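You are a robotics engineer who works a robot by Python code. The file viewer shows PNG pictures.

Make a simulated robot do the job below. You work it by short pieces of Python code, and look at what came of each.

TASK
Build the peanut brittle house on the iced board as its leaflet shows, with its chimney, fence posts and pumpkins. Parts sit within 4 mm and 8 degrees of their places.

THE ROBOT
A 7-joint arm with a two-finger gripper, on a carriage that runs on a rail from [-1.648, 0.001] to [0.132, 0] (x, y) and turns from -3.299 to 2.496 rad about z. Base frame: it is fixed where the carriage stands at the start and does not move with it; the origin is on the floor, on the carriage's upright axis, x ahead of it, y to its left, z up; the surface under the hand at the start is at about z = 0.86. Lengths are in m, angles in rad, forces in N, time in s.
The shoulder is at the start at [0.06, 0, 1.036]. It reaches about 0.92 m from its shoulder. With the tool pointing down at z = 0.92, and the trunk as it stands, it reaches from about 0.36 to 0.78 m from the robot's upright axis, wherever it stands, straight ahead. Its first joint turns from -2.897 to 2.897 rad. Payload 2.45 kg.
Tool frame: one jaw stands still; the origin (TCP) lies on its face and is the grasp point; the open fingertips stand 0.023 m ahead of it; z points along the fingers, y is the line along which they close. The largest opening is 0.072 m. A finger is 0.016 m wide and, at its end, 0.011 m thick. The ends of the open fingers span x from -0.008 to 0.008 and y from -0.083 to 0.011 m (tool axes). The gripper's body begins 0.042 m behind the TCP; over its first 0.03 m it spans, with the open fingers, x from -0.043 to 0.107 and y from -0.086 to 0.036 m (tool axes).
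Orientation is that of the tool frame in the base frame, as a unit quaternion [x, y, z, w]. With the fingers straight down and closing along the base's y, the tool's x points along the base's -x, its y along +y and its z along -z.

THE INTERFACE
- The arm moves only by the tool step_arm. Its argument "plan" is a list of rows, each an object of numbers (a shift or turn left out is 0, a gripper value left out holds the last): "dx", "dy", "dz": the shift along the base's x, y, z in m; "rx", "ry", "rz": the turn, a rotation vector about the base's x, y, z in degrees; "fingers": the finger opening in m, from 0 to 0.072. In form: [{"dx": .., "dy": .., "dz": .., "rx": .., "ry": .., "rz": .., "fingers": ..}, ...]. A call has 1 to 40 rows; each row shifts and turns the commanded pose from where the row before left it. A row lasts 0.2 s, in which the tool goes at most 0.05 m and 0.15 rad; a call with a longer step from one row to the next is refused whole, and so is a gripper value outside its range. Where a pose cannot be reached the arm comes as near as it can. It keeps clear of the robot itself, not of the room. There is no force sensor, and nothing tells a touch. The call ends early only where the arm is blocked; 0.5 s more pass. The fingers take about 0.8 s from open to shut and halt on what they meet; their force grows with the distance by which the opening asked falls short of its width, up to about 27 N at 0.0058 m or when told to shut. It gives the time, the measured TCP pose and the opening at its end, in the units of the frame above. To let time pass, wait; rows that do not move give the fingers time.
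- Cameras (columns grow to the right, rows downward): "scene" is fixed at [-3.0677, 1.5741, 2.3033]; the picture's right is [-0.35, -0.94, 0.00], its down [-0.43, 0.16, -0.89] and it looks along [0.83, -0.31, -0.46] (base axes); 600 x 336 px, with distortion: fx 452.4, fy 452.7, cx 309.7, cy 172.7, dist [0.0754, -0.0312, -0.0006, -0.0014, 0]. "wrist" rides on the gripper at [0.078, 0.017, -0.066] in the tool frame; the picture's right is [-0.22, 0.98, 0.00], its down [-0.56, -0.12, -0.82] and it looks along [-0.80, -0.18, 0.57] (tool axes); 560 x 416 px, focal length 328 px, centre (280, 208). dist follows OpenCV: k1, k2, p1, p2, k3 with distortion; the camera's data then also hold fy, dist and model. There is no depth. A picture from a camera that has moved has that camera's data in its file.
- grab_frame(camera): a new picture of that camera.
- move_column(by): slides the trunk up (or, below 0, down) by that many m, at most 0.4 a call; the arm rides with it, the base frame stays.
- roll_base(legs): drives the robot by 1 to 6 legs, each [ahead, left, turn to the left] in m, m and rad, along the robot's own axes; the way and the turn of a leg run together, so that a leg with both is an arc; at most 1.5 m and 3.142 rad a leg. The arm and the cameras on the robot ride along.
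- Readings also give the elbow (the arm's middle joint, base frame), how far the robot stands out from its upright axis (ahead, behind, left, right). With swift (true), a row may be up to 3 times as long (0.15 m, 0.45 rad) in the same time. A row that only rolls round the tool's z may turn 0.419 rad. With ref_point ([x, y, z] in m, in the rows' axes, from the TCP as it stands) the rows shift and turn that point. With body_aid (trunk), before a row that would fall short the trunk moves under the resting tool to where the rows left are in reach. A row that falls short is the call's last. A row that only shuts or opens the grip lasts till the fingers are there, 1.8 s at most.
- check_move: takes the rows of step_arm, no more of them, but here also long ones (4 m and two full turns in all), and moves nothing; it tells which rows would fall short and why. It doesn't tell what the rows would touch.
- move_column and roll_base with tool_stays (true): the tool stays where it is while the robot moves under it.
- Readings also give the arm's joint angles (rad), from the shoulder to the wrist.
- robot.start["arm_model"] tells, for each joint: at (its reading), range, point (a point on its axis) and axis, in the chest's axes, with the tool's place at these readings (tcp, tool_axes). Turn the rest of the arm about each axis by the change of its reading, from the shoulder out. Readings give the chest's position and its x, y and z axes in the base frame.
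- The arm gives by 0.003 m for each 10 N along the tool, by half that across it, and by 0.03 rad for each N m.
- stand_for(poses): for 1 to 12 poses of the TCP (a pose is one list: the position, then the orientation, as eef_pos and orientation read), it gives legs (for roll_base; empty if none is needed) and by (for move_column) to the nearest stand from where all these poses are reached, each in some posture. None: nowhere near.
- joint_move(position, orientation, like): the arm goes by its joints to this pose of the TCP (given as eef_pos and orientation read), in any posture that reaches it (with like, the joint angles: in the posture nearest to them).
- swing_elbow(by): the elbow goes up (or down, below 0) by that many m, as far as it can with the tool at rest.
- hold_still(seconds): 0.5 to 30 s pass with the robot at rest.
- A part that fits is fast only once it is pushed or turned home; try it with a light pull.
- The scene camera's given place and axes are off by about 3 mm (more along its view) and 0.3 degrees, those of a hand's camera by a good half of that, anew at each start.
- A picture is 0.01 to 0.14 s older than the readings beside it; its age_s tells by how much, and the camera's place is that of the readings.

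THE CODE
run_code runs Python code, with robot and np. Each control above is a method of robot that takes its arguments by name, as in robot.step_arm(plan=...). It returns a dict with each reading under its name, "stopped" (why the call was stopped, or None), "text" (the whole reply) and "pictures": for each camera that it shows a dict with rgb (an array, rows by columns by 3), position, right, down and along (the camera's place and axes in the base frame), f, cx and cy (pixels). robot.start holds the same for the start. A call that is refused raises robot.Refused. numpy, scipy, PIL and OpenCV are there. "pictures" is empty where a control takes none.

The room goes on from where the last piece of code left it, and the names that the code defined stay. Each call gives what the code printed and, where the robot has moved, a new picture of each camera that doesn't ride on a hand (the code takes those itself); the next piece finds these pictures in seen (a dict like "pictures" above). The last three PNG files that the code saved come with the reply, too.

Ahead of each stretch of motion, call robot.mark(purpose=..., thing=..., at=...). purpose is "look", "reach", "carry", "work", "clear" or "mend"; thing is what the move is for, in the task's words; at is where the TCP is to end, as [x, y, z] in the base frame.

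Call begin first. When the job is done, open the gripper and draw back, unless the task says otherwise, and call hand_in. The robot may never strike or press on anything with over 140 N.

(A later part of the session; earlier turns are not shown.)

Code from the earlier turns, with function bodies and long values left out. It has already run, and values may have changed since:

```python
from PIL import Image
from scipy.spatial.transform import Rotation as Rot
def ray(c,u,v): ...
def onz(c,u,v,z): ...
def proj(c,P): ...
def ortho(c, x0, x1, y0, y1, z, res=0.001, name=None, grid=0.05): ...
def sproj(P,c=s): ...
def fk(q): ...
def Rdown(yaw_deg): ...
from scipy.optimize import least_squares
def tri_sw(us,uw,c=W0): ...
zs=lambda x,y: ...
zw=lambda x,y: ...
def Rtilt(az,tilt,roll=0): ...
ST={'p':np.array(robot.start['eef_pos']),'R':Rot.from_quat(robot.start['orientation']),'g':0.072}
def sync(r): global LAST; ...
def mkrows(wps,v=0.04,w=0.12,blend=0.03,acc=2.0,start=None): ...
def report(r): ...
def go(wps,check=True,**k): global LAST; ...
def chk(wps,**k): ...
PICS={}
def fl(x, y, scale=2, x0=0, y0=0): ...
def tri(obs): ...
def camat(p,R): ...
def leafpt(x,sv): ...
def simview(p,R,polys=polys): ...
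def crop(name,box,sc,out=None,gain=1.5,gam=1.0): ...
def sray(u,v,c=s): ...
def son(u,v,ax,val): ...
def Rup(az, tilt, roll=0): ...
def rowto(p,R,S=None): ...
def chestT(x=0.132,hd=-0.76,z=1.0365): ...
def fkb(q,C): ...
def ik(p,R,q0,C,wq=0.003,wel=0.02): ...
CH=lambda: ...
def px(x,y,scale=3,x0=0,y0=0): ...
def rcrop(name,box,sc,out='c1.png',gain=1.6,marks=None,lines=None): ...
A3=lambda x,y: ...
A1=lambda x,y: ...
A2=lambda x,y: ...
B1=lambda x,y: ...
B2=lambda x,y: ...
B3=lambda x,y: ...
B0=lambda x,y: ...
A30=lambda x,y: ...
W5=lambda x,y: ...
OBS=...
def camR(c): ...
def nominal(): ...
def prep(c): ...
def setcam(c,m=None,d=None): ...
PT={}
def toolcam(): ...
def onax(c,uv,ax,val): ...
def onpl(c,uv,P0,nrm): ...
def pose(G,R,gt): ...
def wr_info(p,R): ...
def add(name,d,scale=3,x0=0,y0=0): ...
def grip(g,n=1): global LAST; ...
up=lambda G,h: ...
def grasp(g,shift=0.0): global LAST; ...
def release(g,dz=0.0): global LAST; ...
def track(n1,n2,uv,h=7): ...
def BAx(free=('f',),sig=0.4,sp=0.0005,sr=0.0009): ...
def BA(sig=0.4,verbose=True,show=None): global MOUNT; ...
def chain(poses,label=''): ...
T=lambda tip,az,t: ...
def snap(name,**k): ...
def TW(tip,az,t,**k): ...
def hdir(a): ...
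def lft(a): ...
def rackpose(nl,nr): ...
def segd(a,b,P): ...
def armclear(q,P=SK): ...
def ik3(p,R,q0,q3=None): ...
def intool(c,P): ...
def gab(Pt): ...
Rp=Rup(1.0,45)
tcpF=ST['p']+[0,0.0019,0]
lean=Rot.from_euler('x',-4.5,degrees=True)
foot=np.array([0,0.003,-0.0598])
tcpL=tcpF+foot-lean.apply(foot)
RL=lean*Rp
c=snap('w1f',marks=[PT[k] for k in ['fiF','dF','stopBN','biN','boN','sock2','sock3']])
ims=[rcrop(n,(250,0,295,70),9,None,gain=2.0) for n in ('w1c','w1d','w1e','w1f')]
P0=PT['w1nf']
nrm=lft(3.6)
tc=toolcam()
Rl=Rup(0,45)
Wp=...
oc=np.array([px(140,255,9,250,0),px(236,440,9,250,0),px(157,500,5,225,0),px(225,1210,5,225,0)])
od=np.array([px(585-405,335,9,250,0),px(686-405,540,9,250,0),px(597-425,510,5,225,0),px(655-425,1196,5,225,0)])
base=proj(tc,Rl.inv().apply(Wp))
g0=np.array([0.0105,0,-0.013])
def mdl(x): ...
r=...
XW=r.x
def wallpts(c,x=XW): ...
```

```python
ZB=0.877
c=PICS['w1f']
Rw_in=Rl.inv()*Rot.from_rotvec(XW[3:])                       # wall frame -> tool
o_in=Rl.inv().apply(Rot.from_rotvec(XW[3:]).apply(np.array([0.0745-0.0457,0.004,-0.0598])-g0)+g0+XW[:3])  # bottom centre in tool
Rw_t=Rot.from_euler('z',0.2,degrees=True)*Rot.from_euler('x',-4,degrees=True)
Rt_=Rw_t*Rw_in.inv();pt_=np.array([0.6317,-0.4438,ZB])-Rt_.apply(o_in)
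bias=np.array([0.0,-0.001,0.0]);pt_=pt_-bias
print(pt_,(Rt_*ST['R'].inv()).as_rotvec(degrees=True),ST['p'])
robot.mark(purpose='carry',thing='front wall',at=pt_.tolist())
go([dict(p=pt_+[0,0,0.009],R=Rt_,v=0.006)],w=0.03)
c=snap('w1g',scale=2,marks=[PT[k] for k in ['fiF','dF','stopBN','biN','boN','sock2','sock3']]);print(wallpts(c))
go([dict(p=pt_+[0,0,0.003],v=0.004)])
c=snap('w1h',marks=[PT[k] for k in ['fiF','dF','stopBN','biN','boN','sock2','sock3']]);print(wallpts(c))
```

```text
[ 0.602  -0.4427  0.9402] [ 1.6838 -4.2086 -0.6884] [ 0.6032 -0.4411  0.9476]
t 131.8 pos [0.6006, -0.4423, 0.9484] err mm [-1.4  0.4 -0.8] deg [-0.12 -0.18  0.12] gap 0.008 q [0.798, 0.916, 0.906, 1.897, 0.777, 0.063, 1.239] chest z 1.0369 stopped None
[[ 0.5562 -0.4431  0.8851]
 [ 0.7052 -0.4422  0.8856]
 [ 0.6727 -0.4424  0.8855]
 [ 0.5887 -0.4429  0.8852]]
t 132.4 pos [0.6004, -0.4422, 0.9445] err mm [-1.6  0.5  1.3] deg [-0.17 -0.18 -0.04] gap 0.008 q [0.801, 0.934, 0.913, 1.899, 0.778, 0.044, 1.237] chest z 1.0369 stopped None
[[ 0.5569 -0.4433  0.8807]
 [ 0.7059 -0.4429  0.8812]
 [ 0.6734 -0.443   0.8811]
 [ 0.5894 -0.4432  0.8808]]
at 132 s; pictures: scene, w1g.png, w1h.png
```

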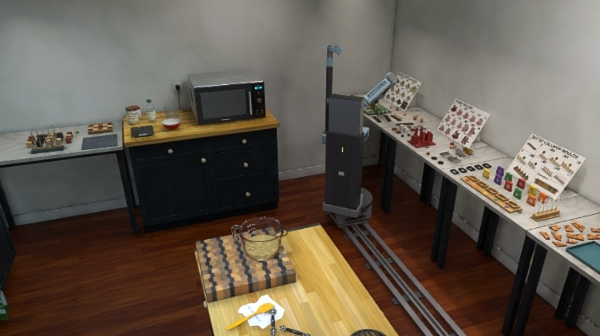

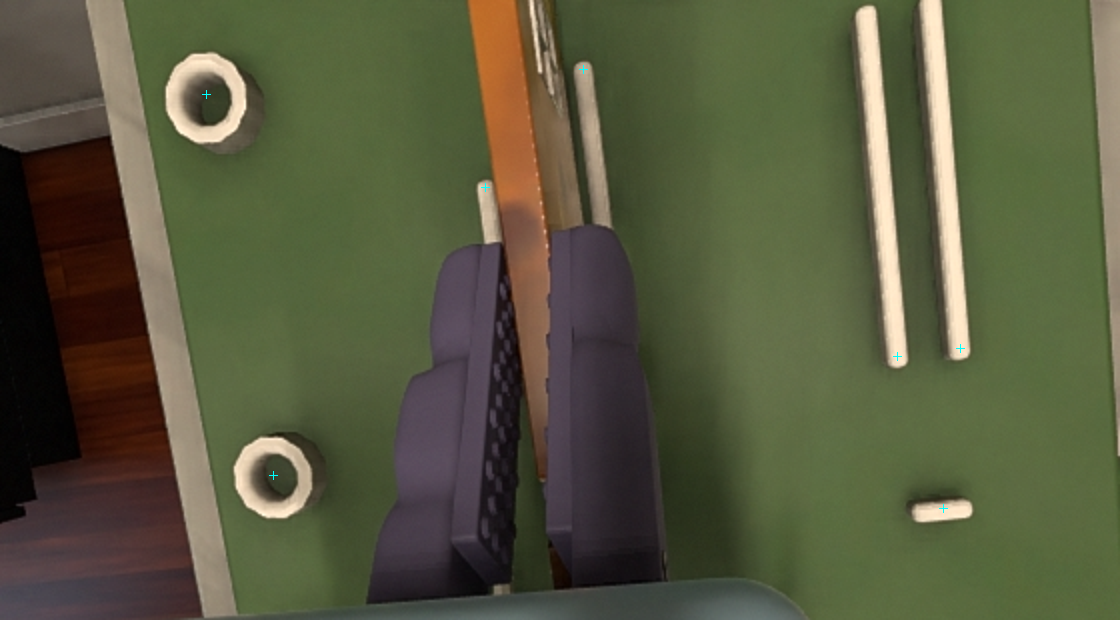

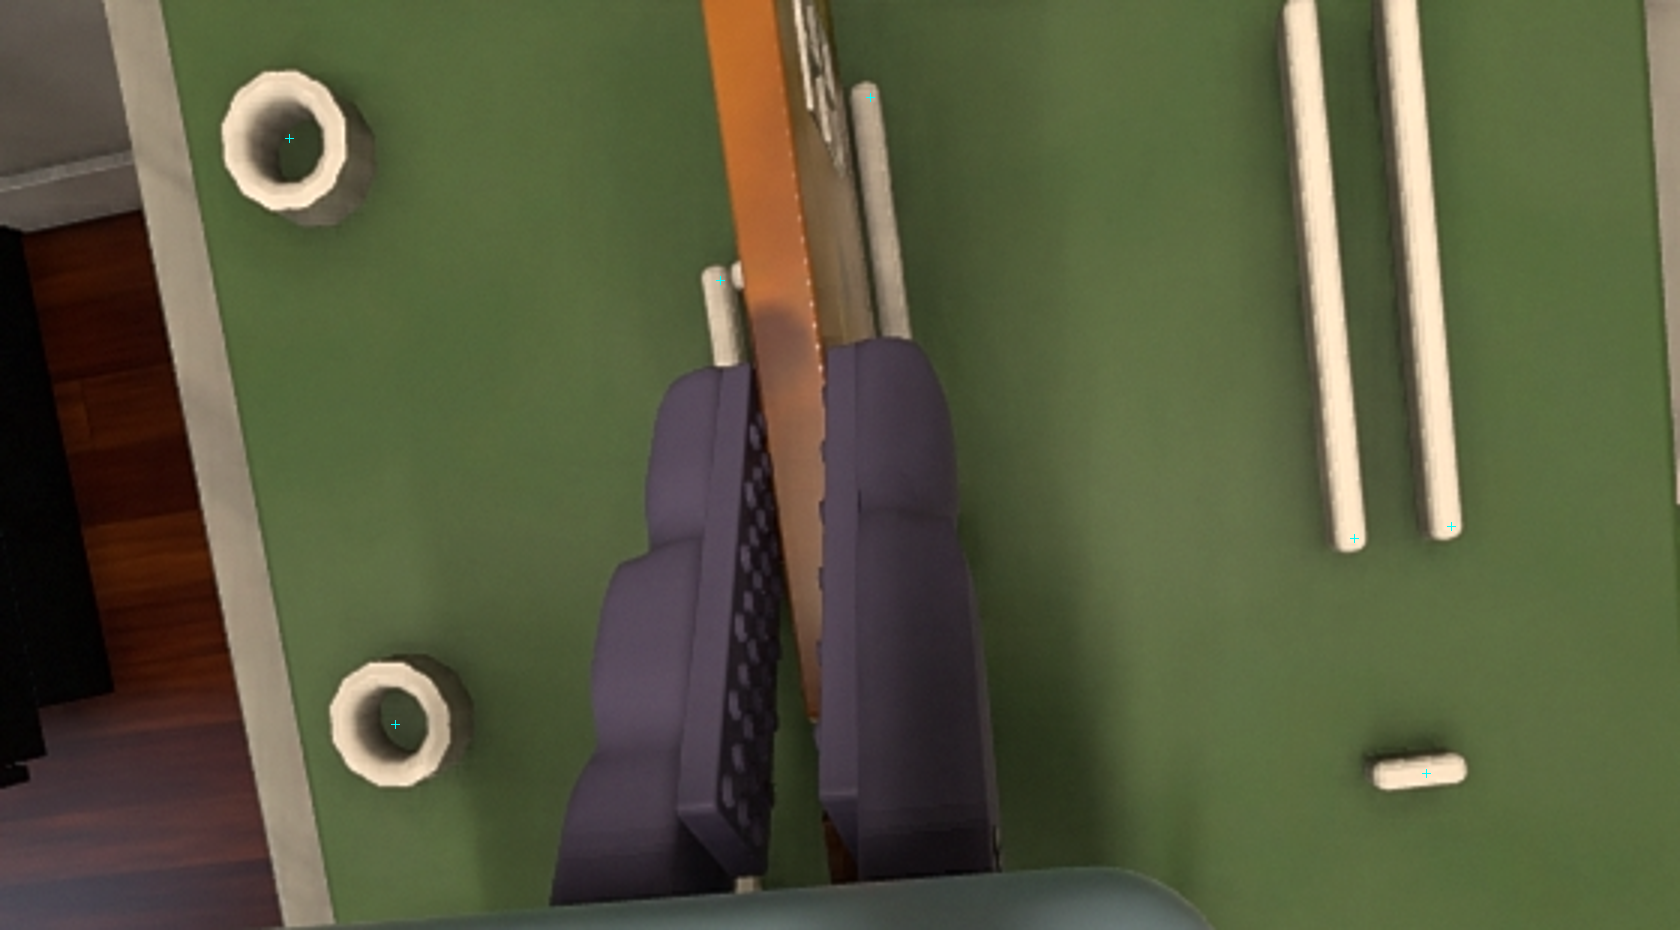

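```python
go([dict(p=pt_+[0.0003,0,-0.0008],v=0.003)])
c=snap('w1i',marks=[PT[k] for k in ['fiF','dF','stopBN','biN','boN','sock2','sock3']]);print(wallpts(c))
```

```text
t 133.1 pos [0.6014, -0.4425, 0.9412] err mm [-0.9  0.2  1.8] deg [-0.32 -0.03  0.02] gap 0.008 q [0.799, 0.939, 0.911, 1.897, 0.778, 0.038, 1.236] chest z 1.0371 stopped None
[[ 0.5578 -0.4431  0.8775]
 [ 0.7068 -0.4427  0.8778]
 [ 0.6743 -0.4427  0.8777]
 [ 0.5903 -0.443   0.8776]]
at 133 s; pictures: scene, w1i.png
```

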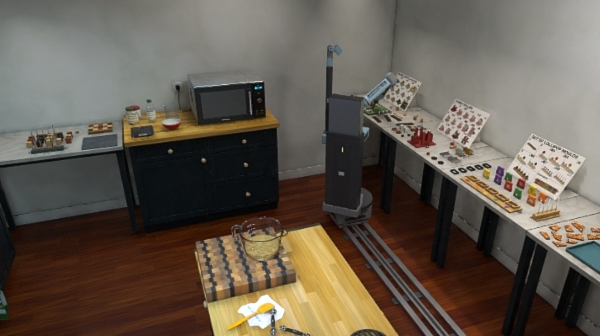

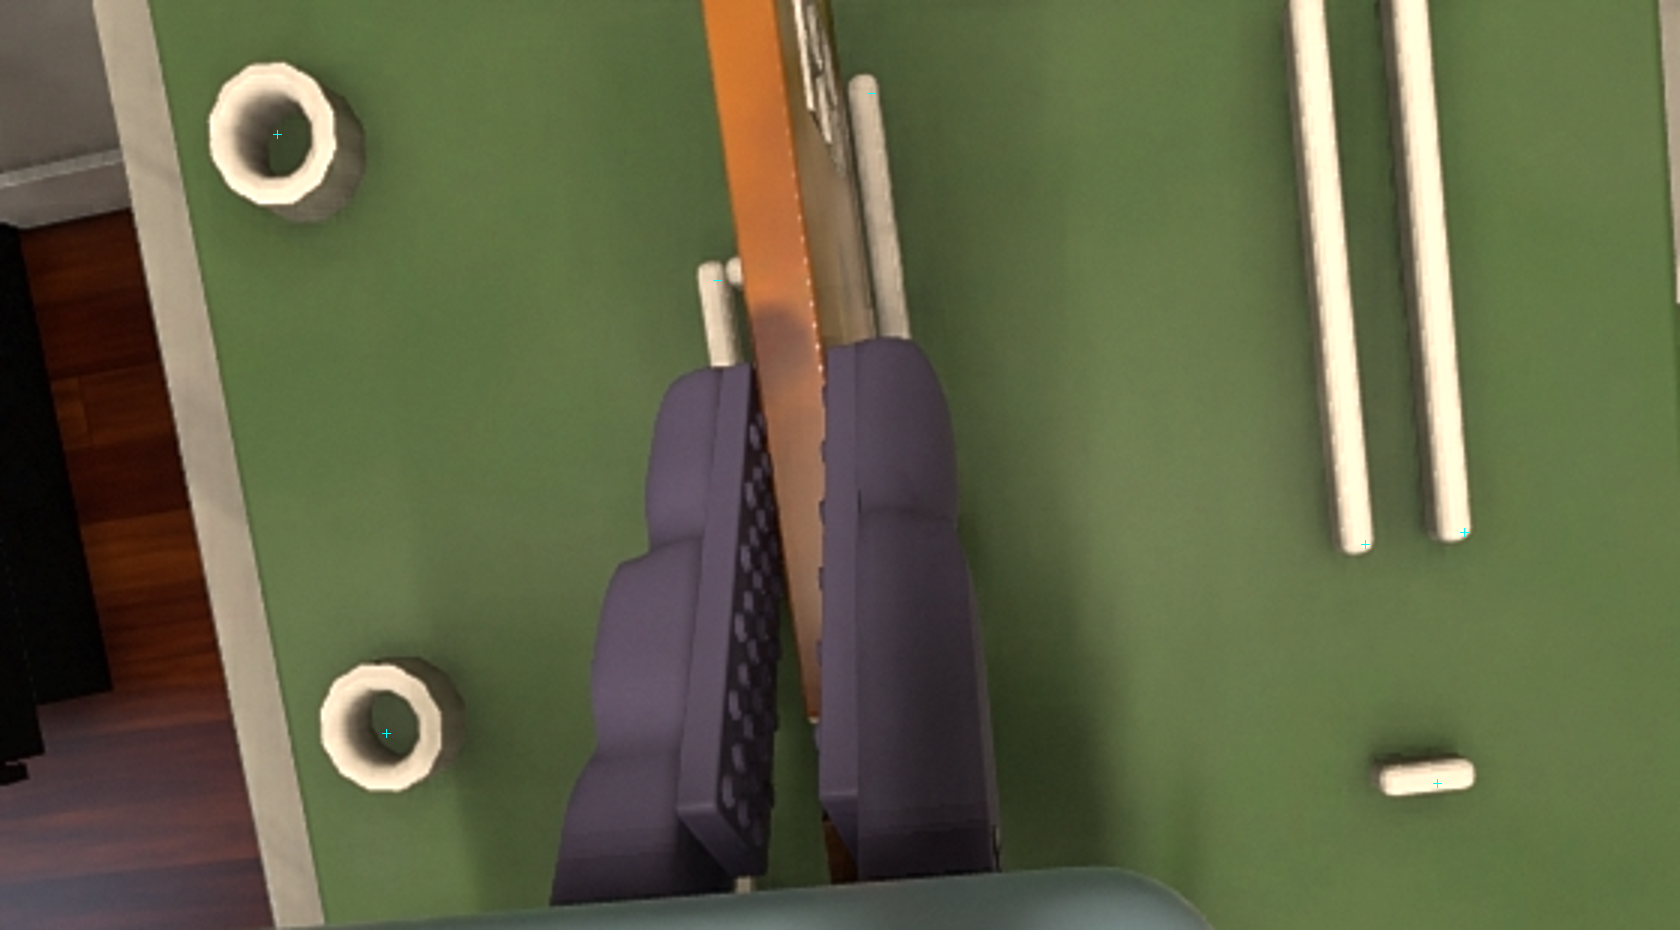

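```python
robot.mark(purpose='clear',thing='front wall',at=[0.62,-0.455,1.01])
release(0.021)
p0=ST['p'].copy()
go([dict(p=p0+[0,-0.004,0.010],v=0.006,b=0.004),dict(p=p0+[0.002,-0.006,0.035],v=0.02,b=0.01),dict(p=[0.635,-0.462,1.02],R=Rup(0,42),v=0.03)])
c=snap('w1j',marks=[[x,y,0.877+0.0548] for x in (0.5572,0.5834,0.6796,0.7062) for y in (-0.4399,-0.4477)]+[PT[k] for k in ['stopFF','stopBF','sock2']])
```

```text
t 133.7 pos [0.6011, -0.4426, 0.9393] err mm [-1.2  0.1 -0.1] deg [ 0.08 -0.18 -0.04] gap 0.0209 q [0.801, 0.946, 0.915, 1.897, 0.778, 0.038, 1.236] chest z 1.0368 stopped None
t 135.6 pos [0.6341, -0.4624, 1.0207] err mm [-0.9 -0.4  0.7] deg [ 0.3  -0.31 -0.13] gap 0.0213 q [0.419, 0.674, 0.415, 1.653, 0.578, 0.545, 1.524] chest z 1.0369 stopped None
at 136 s; pictures: scene, w1j.png
```

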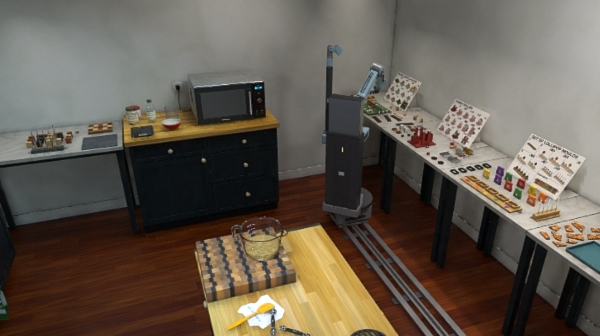

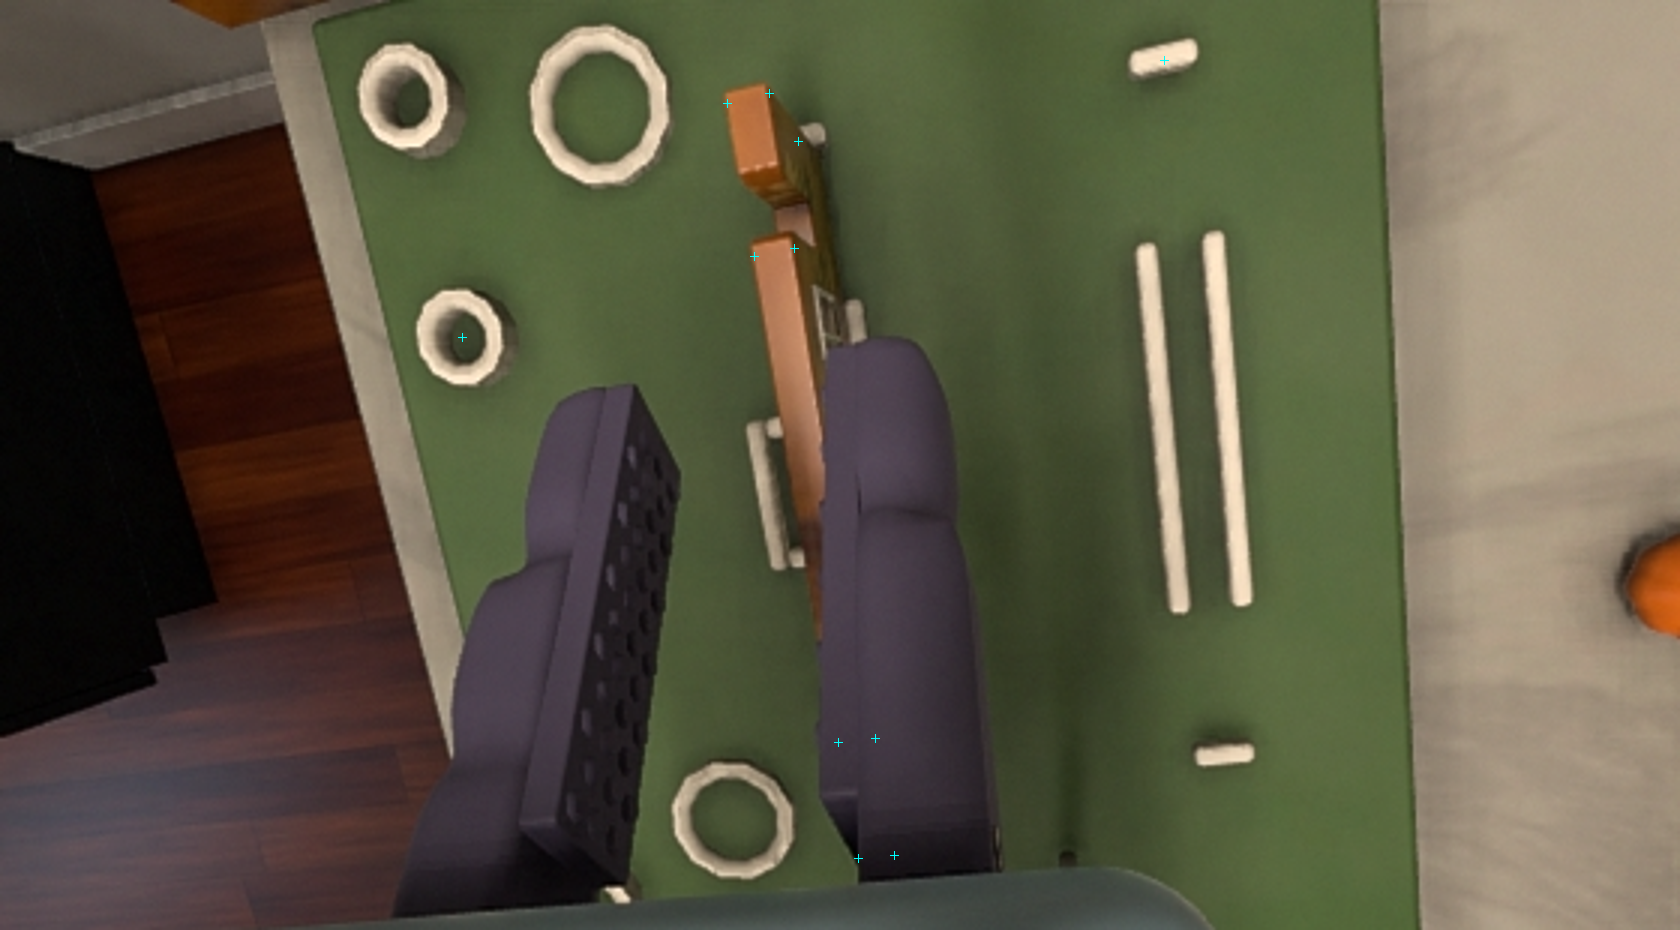

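```python
add('w1j',{'sock1':(403,97),'sock2':(460,337),'ringF':(600,104),'stopBF':(1164,58),'stopBN':(1224,754),'ring2':(733,819),'biF':(1146,252),'boF':(1213,241),'biN':(1178,603),'boN':(1241,596),'dF':(756,431),'dN':(779,562),'fwFn':(725,92),'fwFf':(767,84),'fwCn':(752,246),'fwCf':(794,238)})
for k in ('fwFn','fwFf','fwCn','fwCf'): PT[k]=onax(PICS['w1j'],OBS[k][0][1],2,0.9318)
PEND={k:OBS.pop(k) for k in ('fwFn','fwFf','fwCn','fwCf')};print({k:PT[k] for k in PEND})
Rv=Rdown(-90);tcpW2=np.array([0.7825,-0.3705,0.9185])
wp=[dict(p=[0.72,-0.41,1.03],R=Rtilt(0,20)*Rot.from_euler('z',135,degrees=True),b=0.05),dict(p=tcpW2+[0,0,0.075],R=Rv)]
r=chk(wp+[dict(p=tcpW2)],w=0.14)
if 'every row' in r['text']:
    robot.mark(purpose='reach',thing='back wall',at=tcpW2.tolist())
    r=go(wp,w=0.14);print(r['elbow']);c=snap('w2h',flip=True,marks=[[x,y,0.9155] for x in (0.7724,0.780) for y in (-0.296,-0.3705,-0.445)]+[PT['stopFF'],PT['ringF'],PT['fwFn'],PT['fwFf']])
```

```text
{'fwFn': array([ 0.708 , -0.4399,  0.9318]), 'fwFf': array([ 0.7077, -0.4477,  0.9318]), 'fwCn': array([ 0.6814, -0.4399,  0.9318]), 'fwCf': array([ 0.6813, -0.448 ,  0.9318])}
17 rows
every row is in reach
t 139.1 pos [0.7837, -0.371, 0.9933] err mm [ 1.2 -0.5 -0.2] deg [-0.    0.16 -0.16] gap 0.0213 q [-0.202, 1.04, 0.15, 0.757, -0.614, 1.614, 0.649] chest z 1.037 stopped None
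[0.4929, -0.226, 1.2072]
at 139 s; pictures: scene, w2h.png
```

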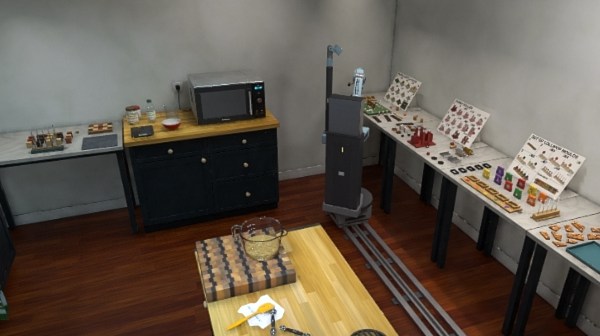

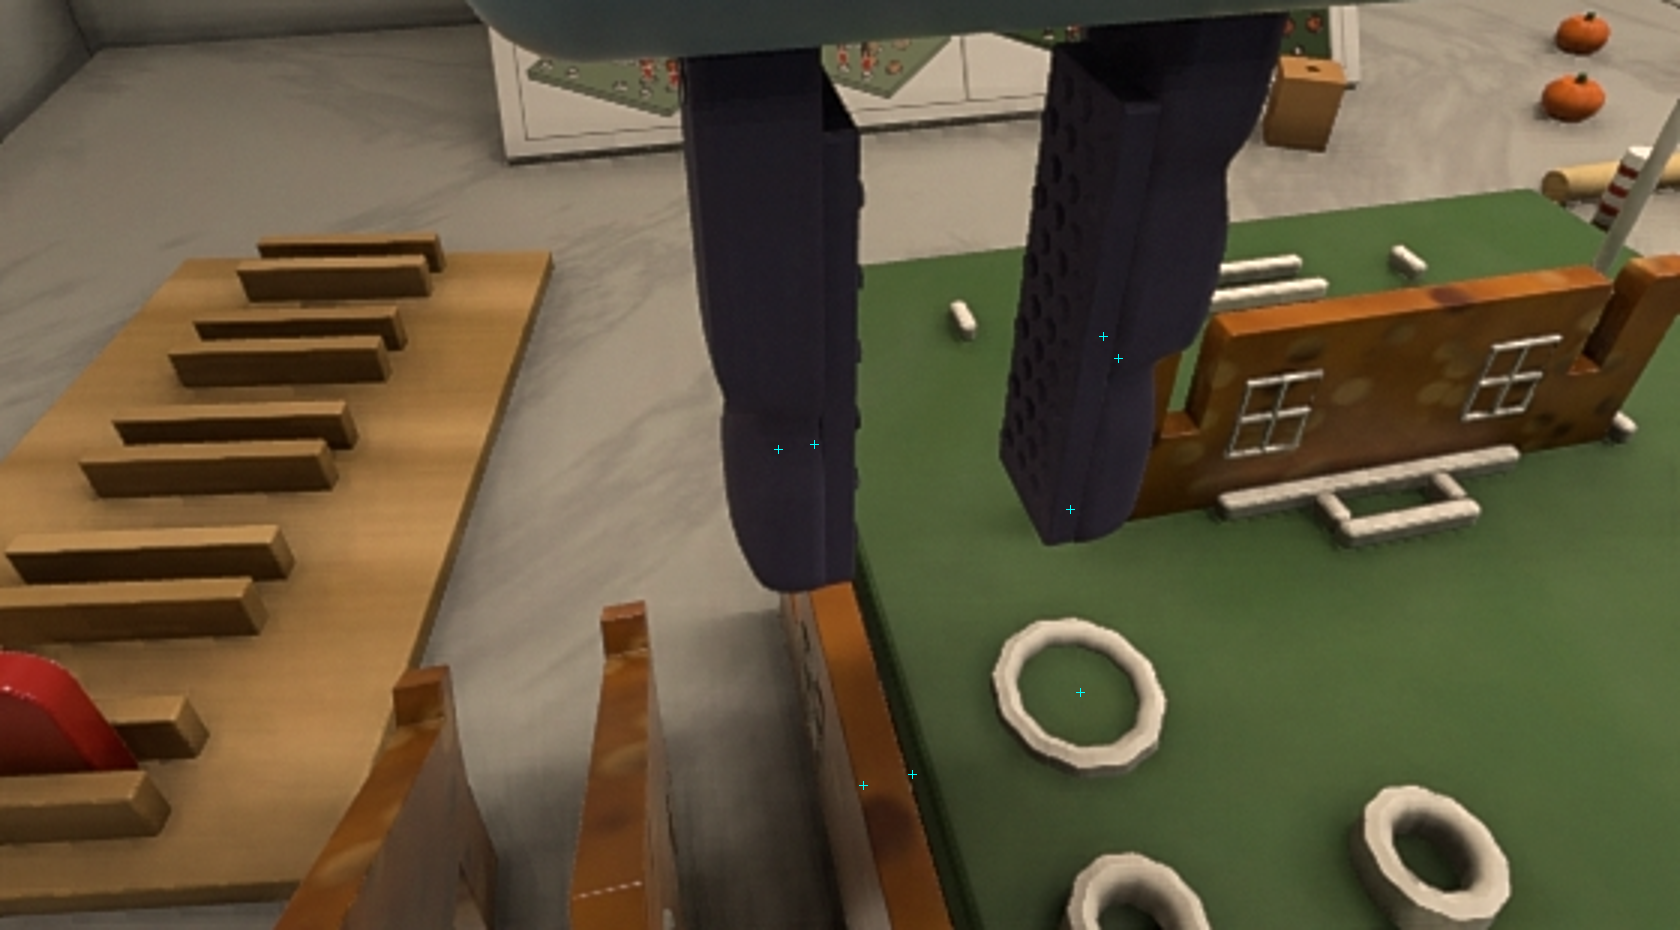

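```python
def fpx(x,y,sc=3): return np.array([559-((x+.5)/sc-.5),309-((y+.5)/sc-.5)])
def addf(name,d,sc=3):
    for k,(x,y) in d.items():
        OBS.setdefault(k,[]);OBS[k]=[o for o in OBS[k] if o[0]!=name]+[(name,fpx(x,y,sc))]
c=PICS['w2h']
addf('w2h',{'ringF':(1079,692),'sock2':(1436,846),'stopBF':(963,314),'stopBN':(1409,256),'foF':(1232,499),'dF':(1350,524),'dN':(1468,507),'biN':(1318,285),'boN':(1292,261)})
BA(verbose=False,show=['w2h','w1j','ringF','sock1','sock2','stopBF','stopBN','stopFF','foF','fiF','biN','boN','biF','boF','dF','dN','ring2'])
c=PICS['w2h']
print('front wall',[onax(c,fpx(*u),1,-0.4401) for u in [(1227,337),(1612,283),(1130,521),(1606,441),(1160,438),(1570,375)]])
print('wall2 edges',[onax(c,fpx(*u),2,0.9153) for u in [(811,594),(853,585),(892,930),(950,925),(887,826)]])
print('g1',[onax(c,fpx(*u),2,z) for u,z in [((574,898),0.9475),((643,884),0.9475),((601,608),0.9068),((645,601),0.9068)]],'g2',[onax(c,fpx(*u),2,0.9068) for u in [(395,678),(447,667)]])
print('true-cmd',c['ptrue']-ST['p'])
```

```text
mount mm [0.39 0.65 0.58] deg [ 0.11 -0.03 -0.  ] sd [0.37 0.25 0.41] [0.05 0.05 0.05] cost 161.3 n 348
w1j [-0.3 -0.1 -0.4] [-0.01  0.02 -0.02]
w2h [-0.1  0.2 -0.3] [ 0.01 -0.01 -0.04]
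ringF [ 0.7271 -0.3987  0.8801] [0.1 0.8 0.5 0.3 0.6 1.  0.7 0.7]
sock1 [ 0.7372 -0.3539  0.8853] [0.3 0.5 0.3 0.5 0.6 0.3 0.1 0.1 0.1 0.6]
sock2 [ 0.6822 -0.3539  0.8859] [0.1 1.4 0.1 0.2 0.9 0.9 0.3 0.4 0.4]
stopBN [ 0.5536 -0.5235  0.8846] [0.2 0.2 0.1 0.2 0.2 0.3 0.2]
stopFF [ 0.71   -0.4439  0.883 ] [0. 0. 0.]
foF [ 0.6711 -0.4367  0.8842] [0.3 0.1 0.1 0.4]
fiF [ 0.6715 -0.4508  0.8835] [0.1 0.1 0.1 0.1]
dF [ 0.6477 -0.4229  0.8839] [0.4 0.3 0.4 0.1 0.9]
dN [ 0.6154 -0.4226  0.8828] [0.2 0.1 0.2 0.4 0.5]
biN [ 0.5918 -0.517   0.8825] [0.4 0.4 0.2 0.1 0.3 0.1]
boN [ 0.5918 -0.5311  0.8829] [0.2 0.5 0.4 0.1 0.3 0.1]
ring2 [ 0.5469 -0.3966  0.8805] [0.1 0.  0.1]
biF [ 0.6715 -0.5168  0.8836] [0.2 0.4 0.1 0.5]
boF [ 0.6714 -0.5309  0.8839] [0.1 0.3 0.  0.1]
stopBF [ 0.7097 -0.5241  0.8839] [0.4 0.1 0.3 0.2]
front wall [array([ 0.6825, -0.4401,  0.9323]), array([ 0.5829, -0.4401,  0.9321]), array([ 0.6949, -0.4401,  0.8783]), array([ 0.5546, -0.4401,  0.8766]), array([ 0.6925, -0.4401,  0.9051]), array([ 0.5802, -0.4401,  0.904 ])]
wall2 edges [array([ 0.7807, -0.4063,  0.9153]), array([ 0.7729, -0.4066,  0.9153]), array([ 0.781 , -0.35  ,  0.9153]), array([ 0.7733, -0.3489,  0.9153]), array([ 0.7781, -0.3634,  0.9153])]
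g1 [array([ 0.8178, -0.3476,  0.9475]), array([ 0.8106, -0.3474,  0.9475]), array([ 0.8184, -0.4184,  0.9068]), array([ 0.8103, -0.4182,  0.9068])] g2 [array([ 0.8538, -0.4111,  0.9068]), array([ 0.8452, -0.4114,  0.9068])]
true-cmd [ 0.001  -0.0008  0.0004]
at 139 s; pictures: none, as the robot has not moved
```

```python
tcpW2=np.array([0.7823,-0.3695,0.917])
go([dict(p=tcpW2+[0,0,0.03],v=0.03,b=0.005),dict(p=tcpW2,v=0.012)])
c=snap('w2i',flip=True,scale=2,save=False);print(c['ptrue'])
r=grasp(0.001,0.0018)
c=snap('w2j',flip=True);print(c['ptrue'])
```

```text
t 140.7 pos [0.7823, -0.3696, 0.9166] err mm [ 0.  -0.1 -0.4] deg [ 0.08  0.08 -0.16] gap 0.0213 q [-0.195, 1.101, 0.159, 0.871, -0.552, 1.398, 0.752] chest z 1.037 stopped None
[ 0.7831 -0.3699  0.917 ]
t 141.6 pos [0.7818, -0.3701, 0.9178] err mm [ 1.3 -0.6  0.8] deg [-0.08  0.08 -0.16] gap 0.0079 q [-0.194, 1.094, 0.159, 0.881, -0.55, 1.393, 0.754] chest z 1.0369 stopped None
[ 0.7815 -0.3704  0.9176]
at 142 s; pictures: scene, w2j.png
```

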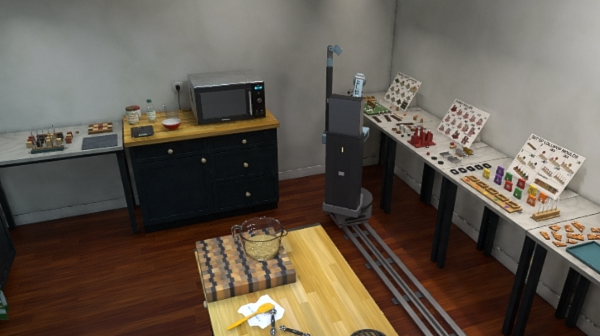

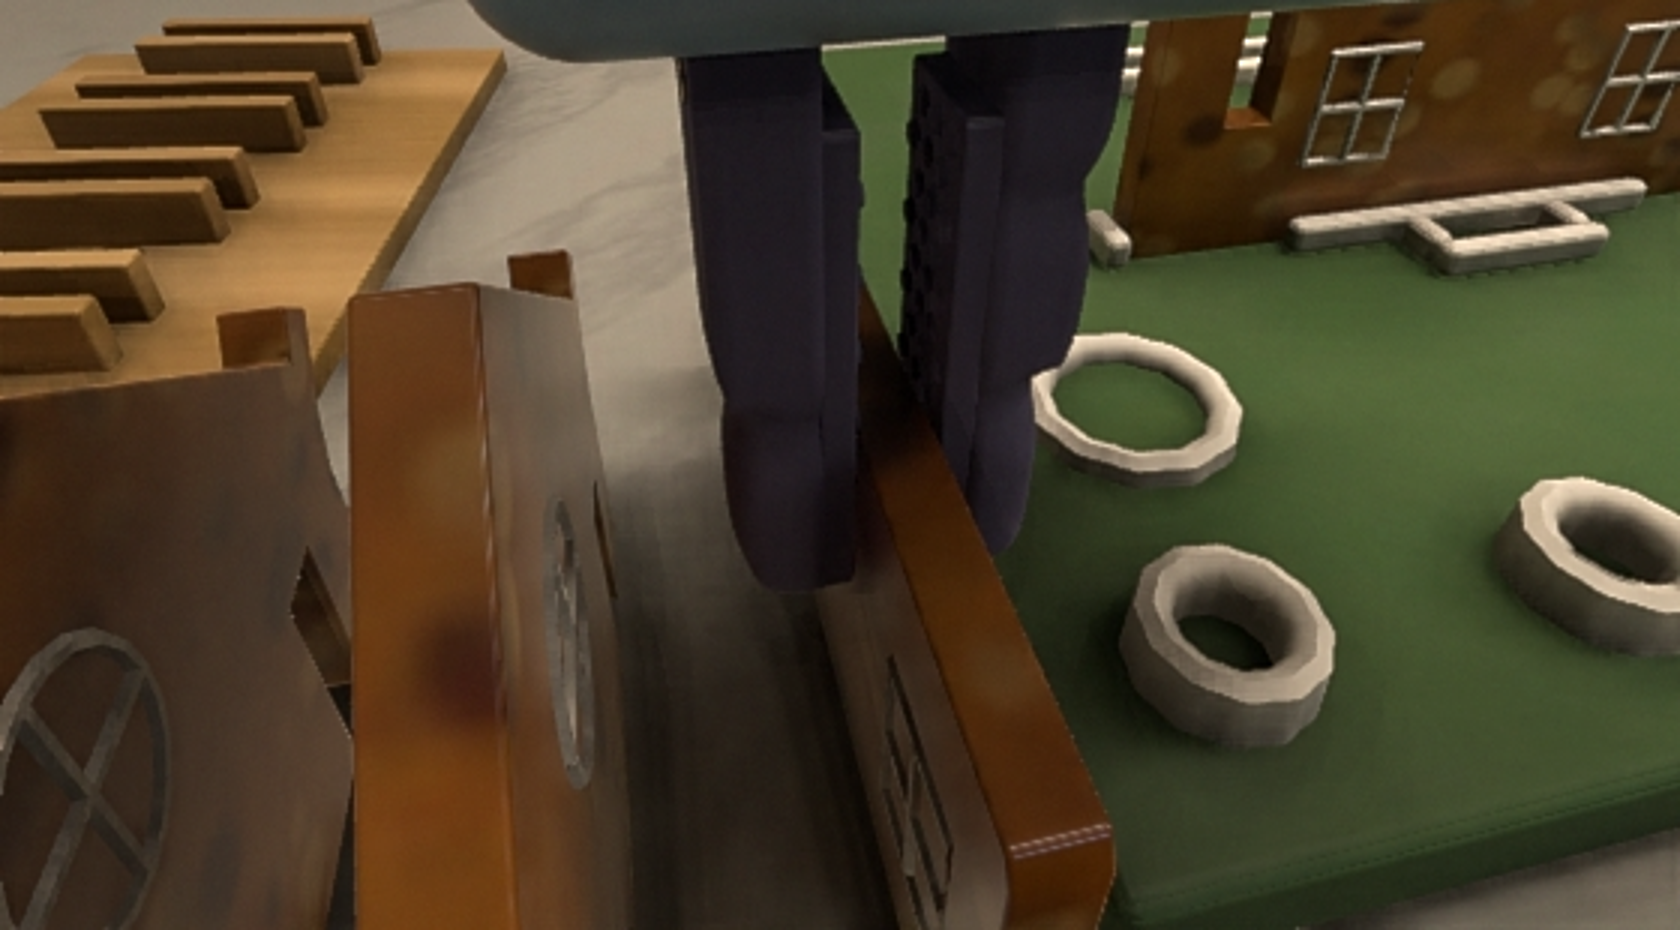

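```python
c=PICS['w2j']
a=onax(c,fpx(1010,851),2,0.9153);b=onax(c,fpx(1110,829),2,0.9153);print(intool(c,a),intool(c,b))
xoff=(intool(c,a)[0]+intool(c,b)[0])/2-0.0487;yoff=(intool(c,a)[1]+intool(c,b)[1])/2;print('centre in tool x,y',xoff,yoff)
RB=Rdown(-180);HX=0.632
oB=np.array([xoff,yoff,0.9176-0.8605]);tcpB=np.array([HX,-0.524,ZB])-RB.apply(oB);print(tcpB)
p0=ST['p'].copy()
wp=[dict(p=p0+[0,0,0.03],v=0.015,b=0.01),dict(p=p0+[-0.005,-0.003,0.105],b=0.035),dict(p=[0.70,-0.46,1.03],R=Rdown(-140),b=0.05),dict(p=tcpB+[0.003,0.003,0.08],R=RB,b=0.02),dict(p=tcpB+[0,0,0.022],v=0.02)]
r=chk(wp+[dict(p=tcpB)],w=0.13,v=0.035)
if 'every row' in r['text']:
    robot.mark(purpose='carry',thing='back wall',at=tcpB.tolist())
    r=go(wp,w=0.13,v=0.035);print(r['elbow']);c=snap('w2k',flip=True,marks=[PT[k] for k in ['biF','boF','biN','boN','stopBN','ring2','ring3','K1','K2','stemA','hole1']])
```

```text
[ 0.0486 -0.0004  0.0022] [ 0.0487 -0.0076  0.0022]
centre in tool x,y -1.5430391643998786e-05 -0.003999602108837541
[ 0.632  -0.528   0.9341]
22 rows
every row is in reach
t 146.3 pos [0.631, -0.5283, 0.9558] err mm [-1.  -0.3 -0.3] deg [ 0.11  0.11 -0.11] gap 0.0079 q [0.005, 0.976, -0.141, 1.012, -0.26, 1.372, 1.869] chest z 1.0356 stopped None
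[0.4293, -0.2877, 1.2315]
at 146 s; pictures: scene, w2k.png
```

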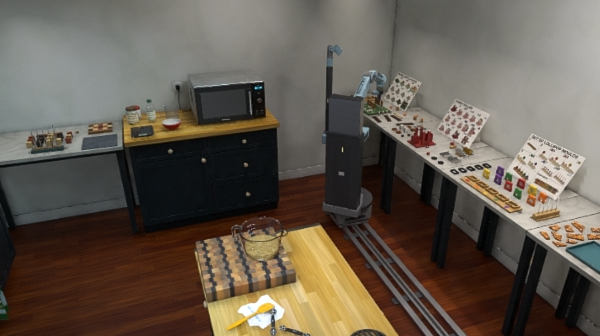

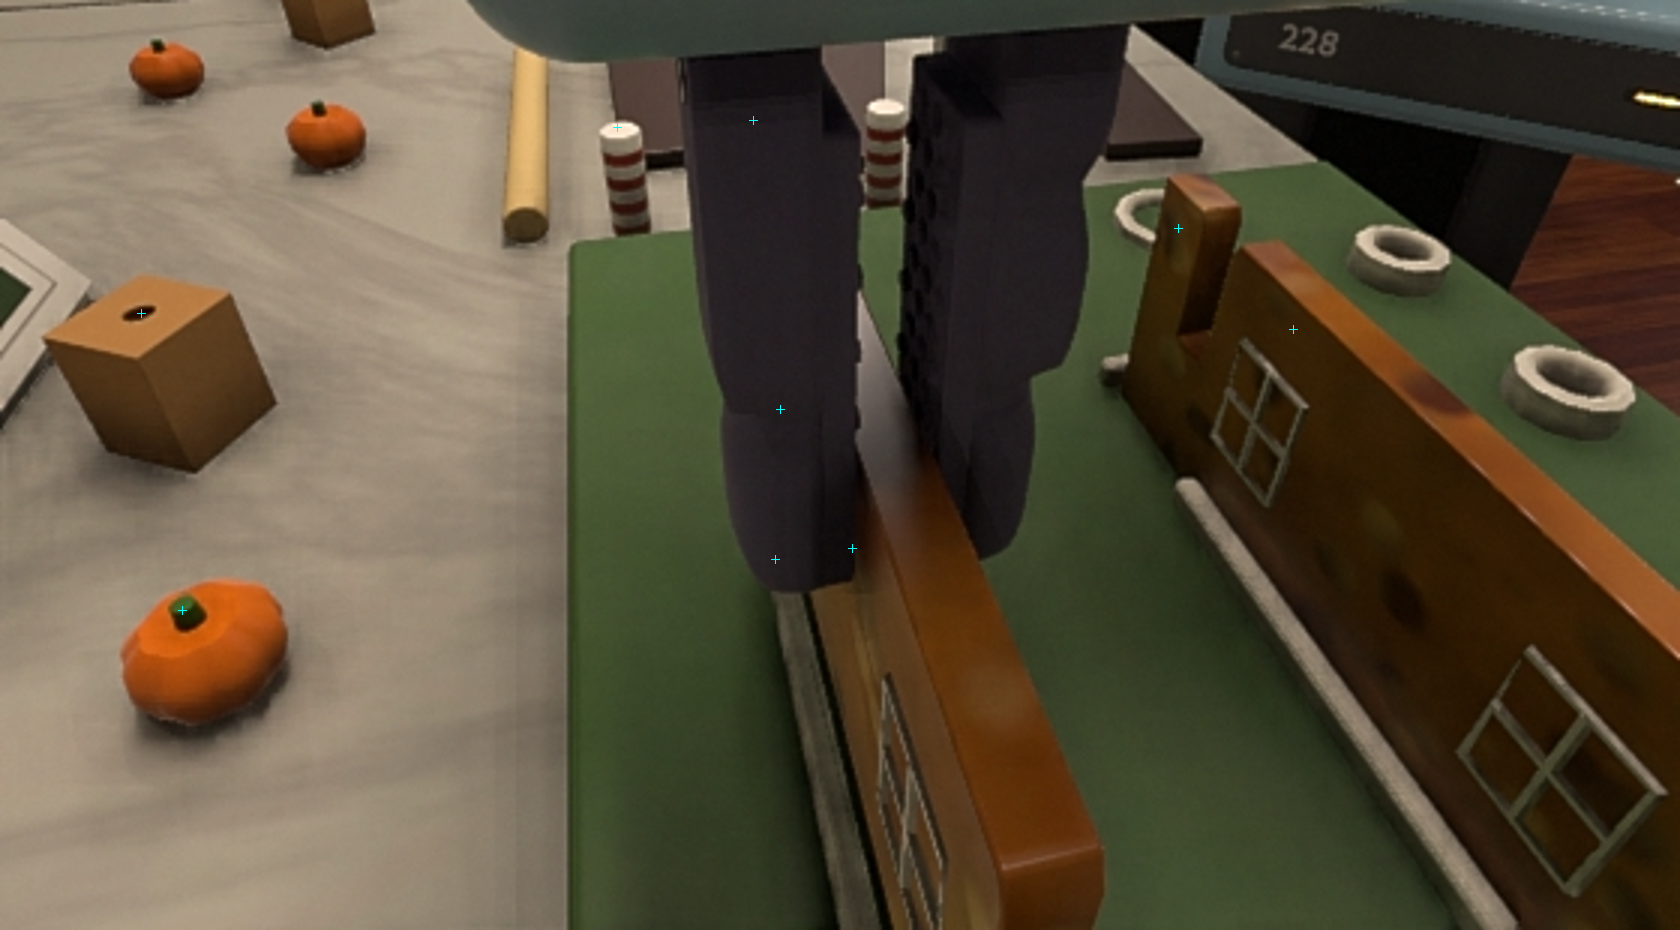

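```python
tc=toolcam()
Wt=np.array([[0.0487,-0.0004,0.0022],[0.0487,-0.0076,0.0022],[0.0215,0.0005,0.017],[0.0405,0.0005,0.017]])
o1=np.array([fpx(1010,851),fpx(1110,829),fpx(891,657),fpx(953,848)]);o2=np.array([fpx(1000,868),fpx(1102,847),fpx(887,675),fpx(946,865)])
base=proj(tc,Wt);print(base-o1)
g0=np.array([0,0,0.012])
mv=lambda x,Q:Rot.from_rotvec(x[3:]).apply(Q-g0)+g0+x[:3]
r=least_squares(lambda x:np.r_[((proj(tc,mv(x,Wt))-base)-(o2-o1)).ravel()/0.4,x[0]/0.001,x[1]/0.001,x[3]/0.01,x[5]/0.01,x[4]/0.03],np.zeros(6),x_scale=0.001)
print('shift mm',r.x[:3]*1000,'deg',np.degrees(r.x[3:]),r.fun.round(1));X2=r.x
c=PICS['w2k']
addf('w2k',{'hole1':(139,313),'stemA':(184,606),'K1':(621,131),'sock3':(1574,376),'fiN':(1187,487),'sock4':(1402,246)})
OBS['sock4'].append(A1(221,997));OBS['fiN'].append(A30(799,1191))
BA(verbose=False,show=['w2k','sock3','sock4','fiN','hole1','stemA','K1','boN','biN','boF'])
Q=np.array([[-0.0745,-0.004,0.0571],[0.0745,-0.004,0.0571]])
print(c['ptrue']+c['Rtrue'].apply(mv(X2,Q)),'true-cmd',c['ptrue']-ST['p'])
print('bead',[onax(c,fpx(*u),2,0.8833) for u in [(790,600),(857,925)]],'wall bottom edge',[intool(c,onax(c,fpx(*u),2,0.896)) for u in [(812,598),(892,928)]],[onax(c,fpx(*u),2,0.896) for u in [(812,598),(892,928)]])
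```

```text
[[ 0.0227 -0.2741]
 [-0.1143  0.2971]
 [ 1.8919  2.7576]
 [ 2.6485  1.2284]]
shift mm [0.5028 0.3751 2.1253] deg [-0.2118  0.9408  0.3411] [-0.8 -0.1  1.1  0.2  0.2  0.6 -0.5 -0.6  0.5  0.4 -0.4  0.6  0.5]
mount mm [0.31 0.63 0.78] deg [ 0.13 -0.04 -0.03] sd [0.33 0.24 0.36] [0.04 0.05 0.04] cost 165.7 n 358
w2k [-0.2 -0.5 -0.3] [0.   0.01 0.02]
stemA [ 0.5781 -0.6327  0.8806] [0.3 0.4 0.2 0.5 0.4 0.2]
hole1 [ 0.502  -0.6588  0.8938] [0.2 0.2 0.1 0.2 0.2]
biN [ 0.5919 -0.517   0.8826] [0.4 0.3 0.3 0.1 0.3 0.1]
boN [ 0.5919 -0.5312  0.8831] [0.2 0.5 0.4 0.1 0.3 0.1]
K1 [ 0.4375 -0.5508  0.8979] [0.2 0.1 0.1 0.4]
sock3 [ 0.582  -0.354   0.8862] [0.1 0.1 0.1]
boF [ 0.6714 -0.5309  0.8839] [0.2 0.4 0.  0.1]
fiN [ 0.5918 -0.4511  0.8833] [0.1 0.2]
sock4 [ 0.5267 -0.354   0.8862] [0. 0.]
[[ 0.5583 -0.5248  0.8958]
 [ 0.7073 -0.5259  0.8982]] true-cmd [-0.0005 -0.0009  0.0001]
bead [array([ 0.6015, -0.5307,  0.8833]), array([ 0.6535, -0.5315,  0.8833])] wall bottom edge [array([-0.0197,  0.0001,  0.0602]), array([0.0284, 0.0002, 0.0602])] [array([ 0.6118, -0.5288,  0.896 ]), array([ 0.6599, -0.529 ,  0.896 ])]
at 146 s; pictures: none, as the robot has not moved
```

```python
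RB2=Rot.from_euler('y',0.6,degrees=True)*Rot.from_euler('z',0.3,degrees=True)*RB
tcpB=ST['p']+[0.0001,0.001,0];tcpB[2]=0.9358
go([dict(p=tcpB+[0,0,0.010],R=RB2,v=0.008,b=0),dict(p=tcpB+[0,0,0.002],v=0.004)])
c=snap('w2l',flip=True,scale=2);print(c['ptrue']+c['Rtrue'].apply(mv(X2,Q)))
go([dict(p=tcpB+[0,0,-0.001],v=0.003)])
c=snap('w2m',flip=True,scale=2);print(c['ptrue']+c['Rtrue'].apply(mv(X2,Q)))
```

```text
t 147.5 pos [0.632, -0.5269, 0.9376] err mm [-0.1  0.1 -0.2] deg [-0.12 -0.49 -0.07] gap 0.0079 q [0.012, 0.995, -0.113, 1.03, -0.269, 1.325, 1.897] chest z 1.0369 stopped None
[[ 0.559  -0.5242  0.8771]
 [ 0.7079 -0.5244  0.8793]]
t 147.9 pos [0.632, -0.5269, 0.9375] err mm [-0.1  0.1  2.7] deg [-0.12 -0.49 -0.07] gap 0.0079 q [0.014, 0.995, -0.113, 1.03, -0.269, 1.323, 1.897] chest z 1.037 stopped None
[[ 0.559  -0.5241  0.877 ]
 [ 0.708  -0.5243  0.8793]]
at 148 s; pictures: scene, w2l.png, w2m.png
```

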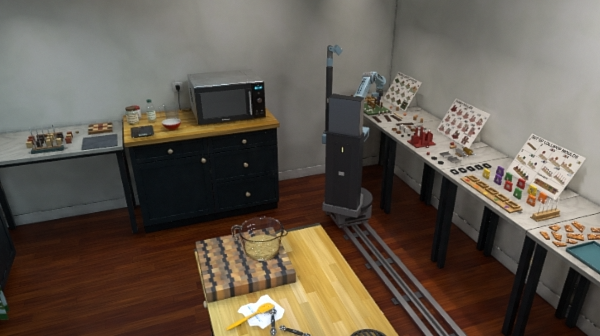

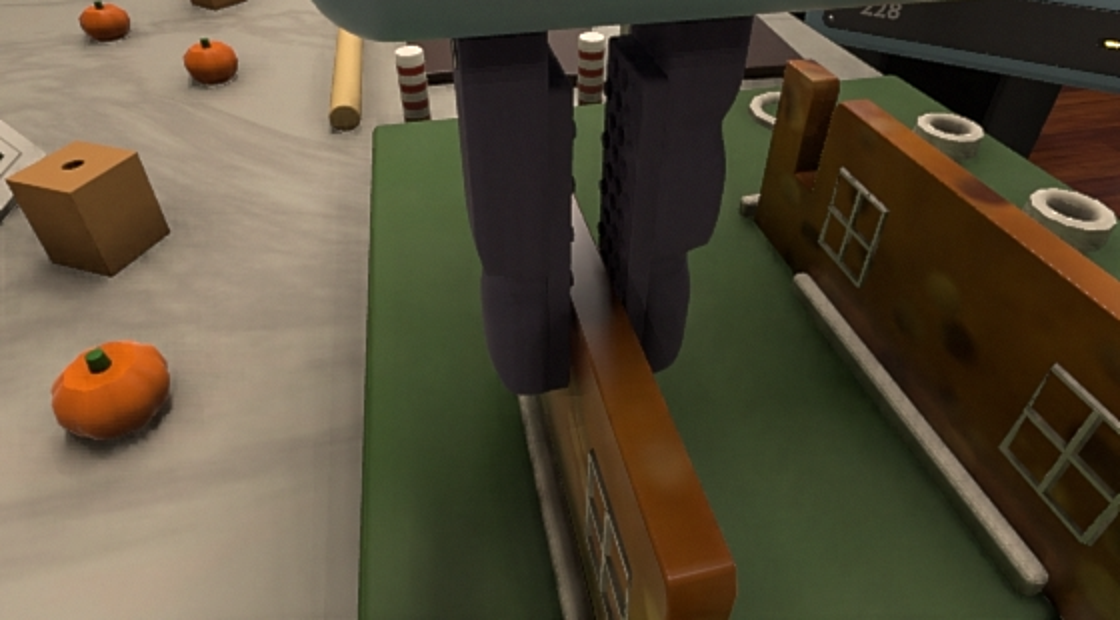

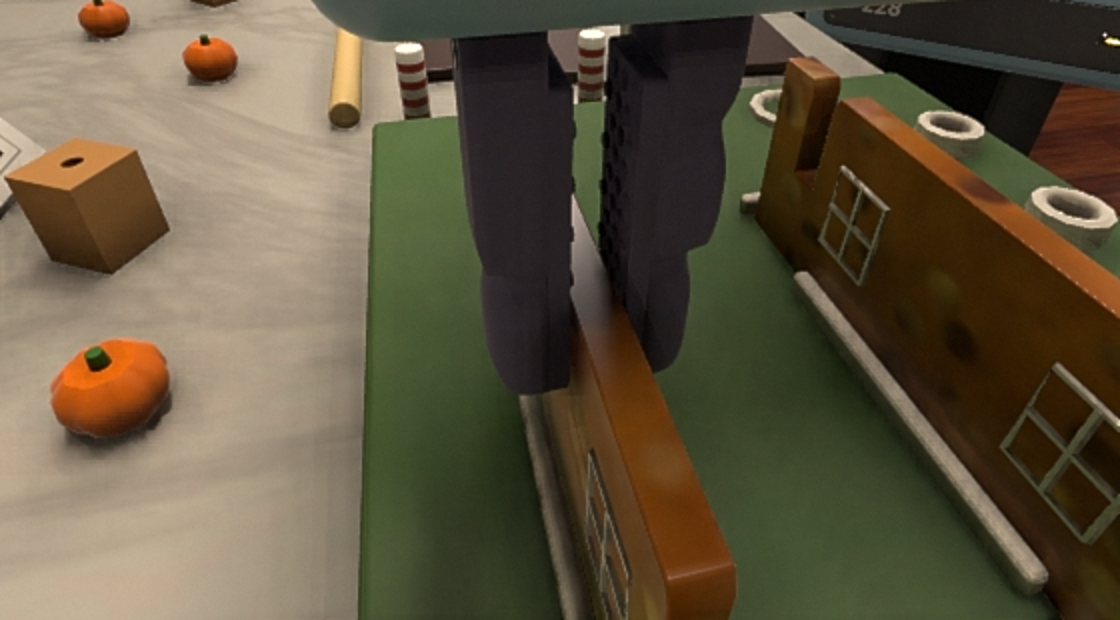

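```python
go([dict(p=ST['p']+[-0.0012,0,0.0005],v=0.003)])
robot.mark(purpose='clear',thing='back wall',at=[0.66,-0.50,1.03])
release(0.021)
c=snap('w2n',flip=True,scale=2)
p0=ST['p'].copy()
go([dict(p=p0+[0,-0.002,0.004],v=0.008,b=0.002),dict(p=p0+[0,-0.002,0.035],v=0.025,b=0.01),dict(p=[0.70,-0.48,1.03],R=Rdown(-165),v=0.035)])
c=snap('w2o',flip=True,marks=[[x,y,0.932] for x in (0.5575,0.5833,0.6807,0.7065) for y in (-0.4400,-0.4476,-0.5202,-0.5278)]+[PT[k] for k in ['stopBN','sock3','sock4']])
```

```text
t 148.2 pos [0.632, -0.5269, 0.9375] err mm [1.1 0.1 2.2] deg [-0.23 -0.49 -0.07] gap 0.0079 q [0.012, 0.993, -0.113, 1.031, -0.269, 1.321, 1.899] chest z 1.0369 stopped None
t 148.9 pos [0.6304, -0.5268, 0.9365] err mm [-0.5  0.2  1.2] deg [-0.12 -0.14 -0.07] gap 0.0208 q [0.012, 0.997, -0.117, 1.035, -0.271, 1.321, 1.899] chest z 1.0368 stopped None
t 150.7 pos [0.701, -0.4804, 1.0302] err mm [ 1.  -0.4  0.2] deg [ 0.13 -0.1  -0.3 ] gap 0.0208 q [-0.091, 0.993, -0.105, 0.744, -0.422, 1.689, 1.639] chest z 1.0369 stopped None
at 151 s; pictures: scene, w2n.png, w2o.png
```

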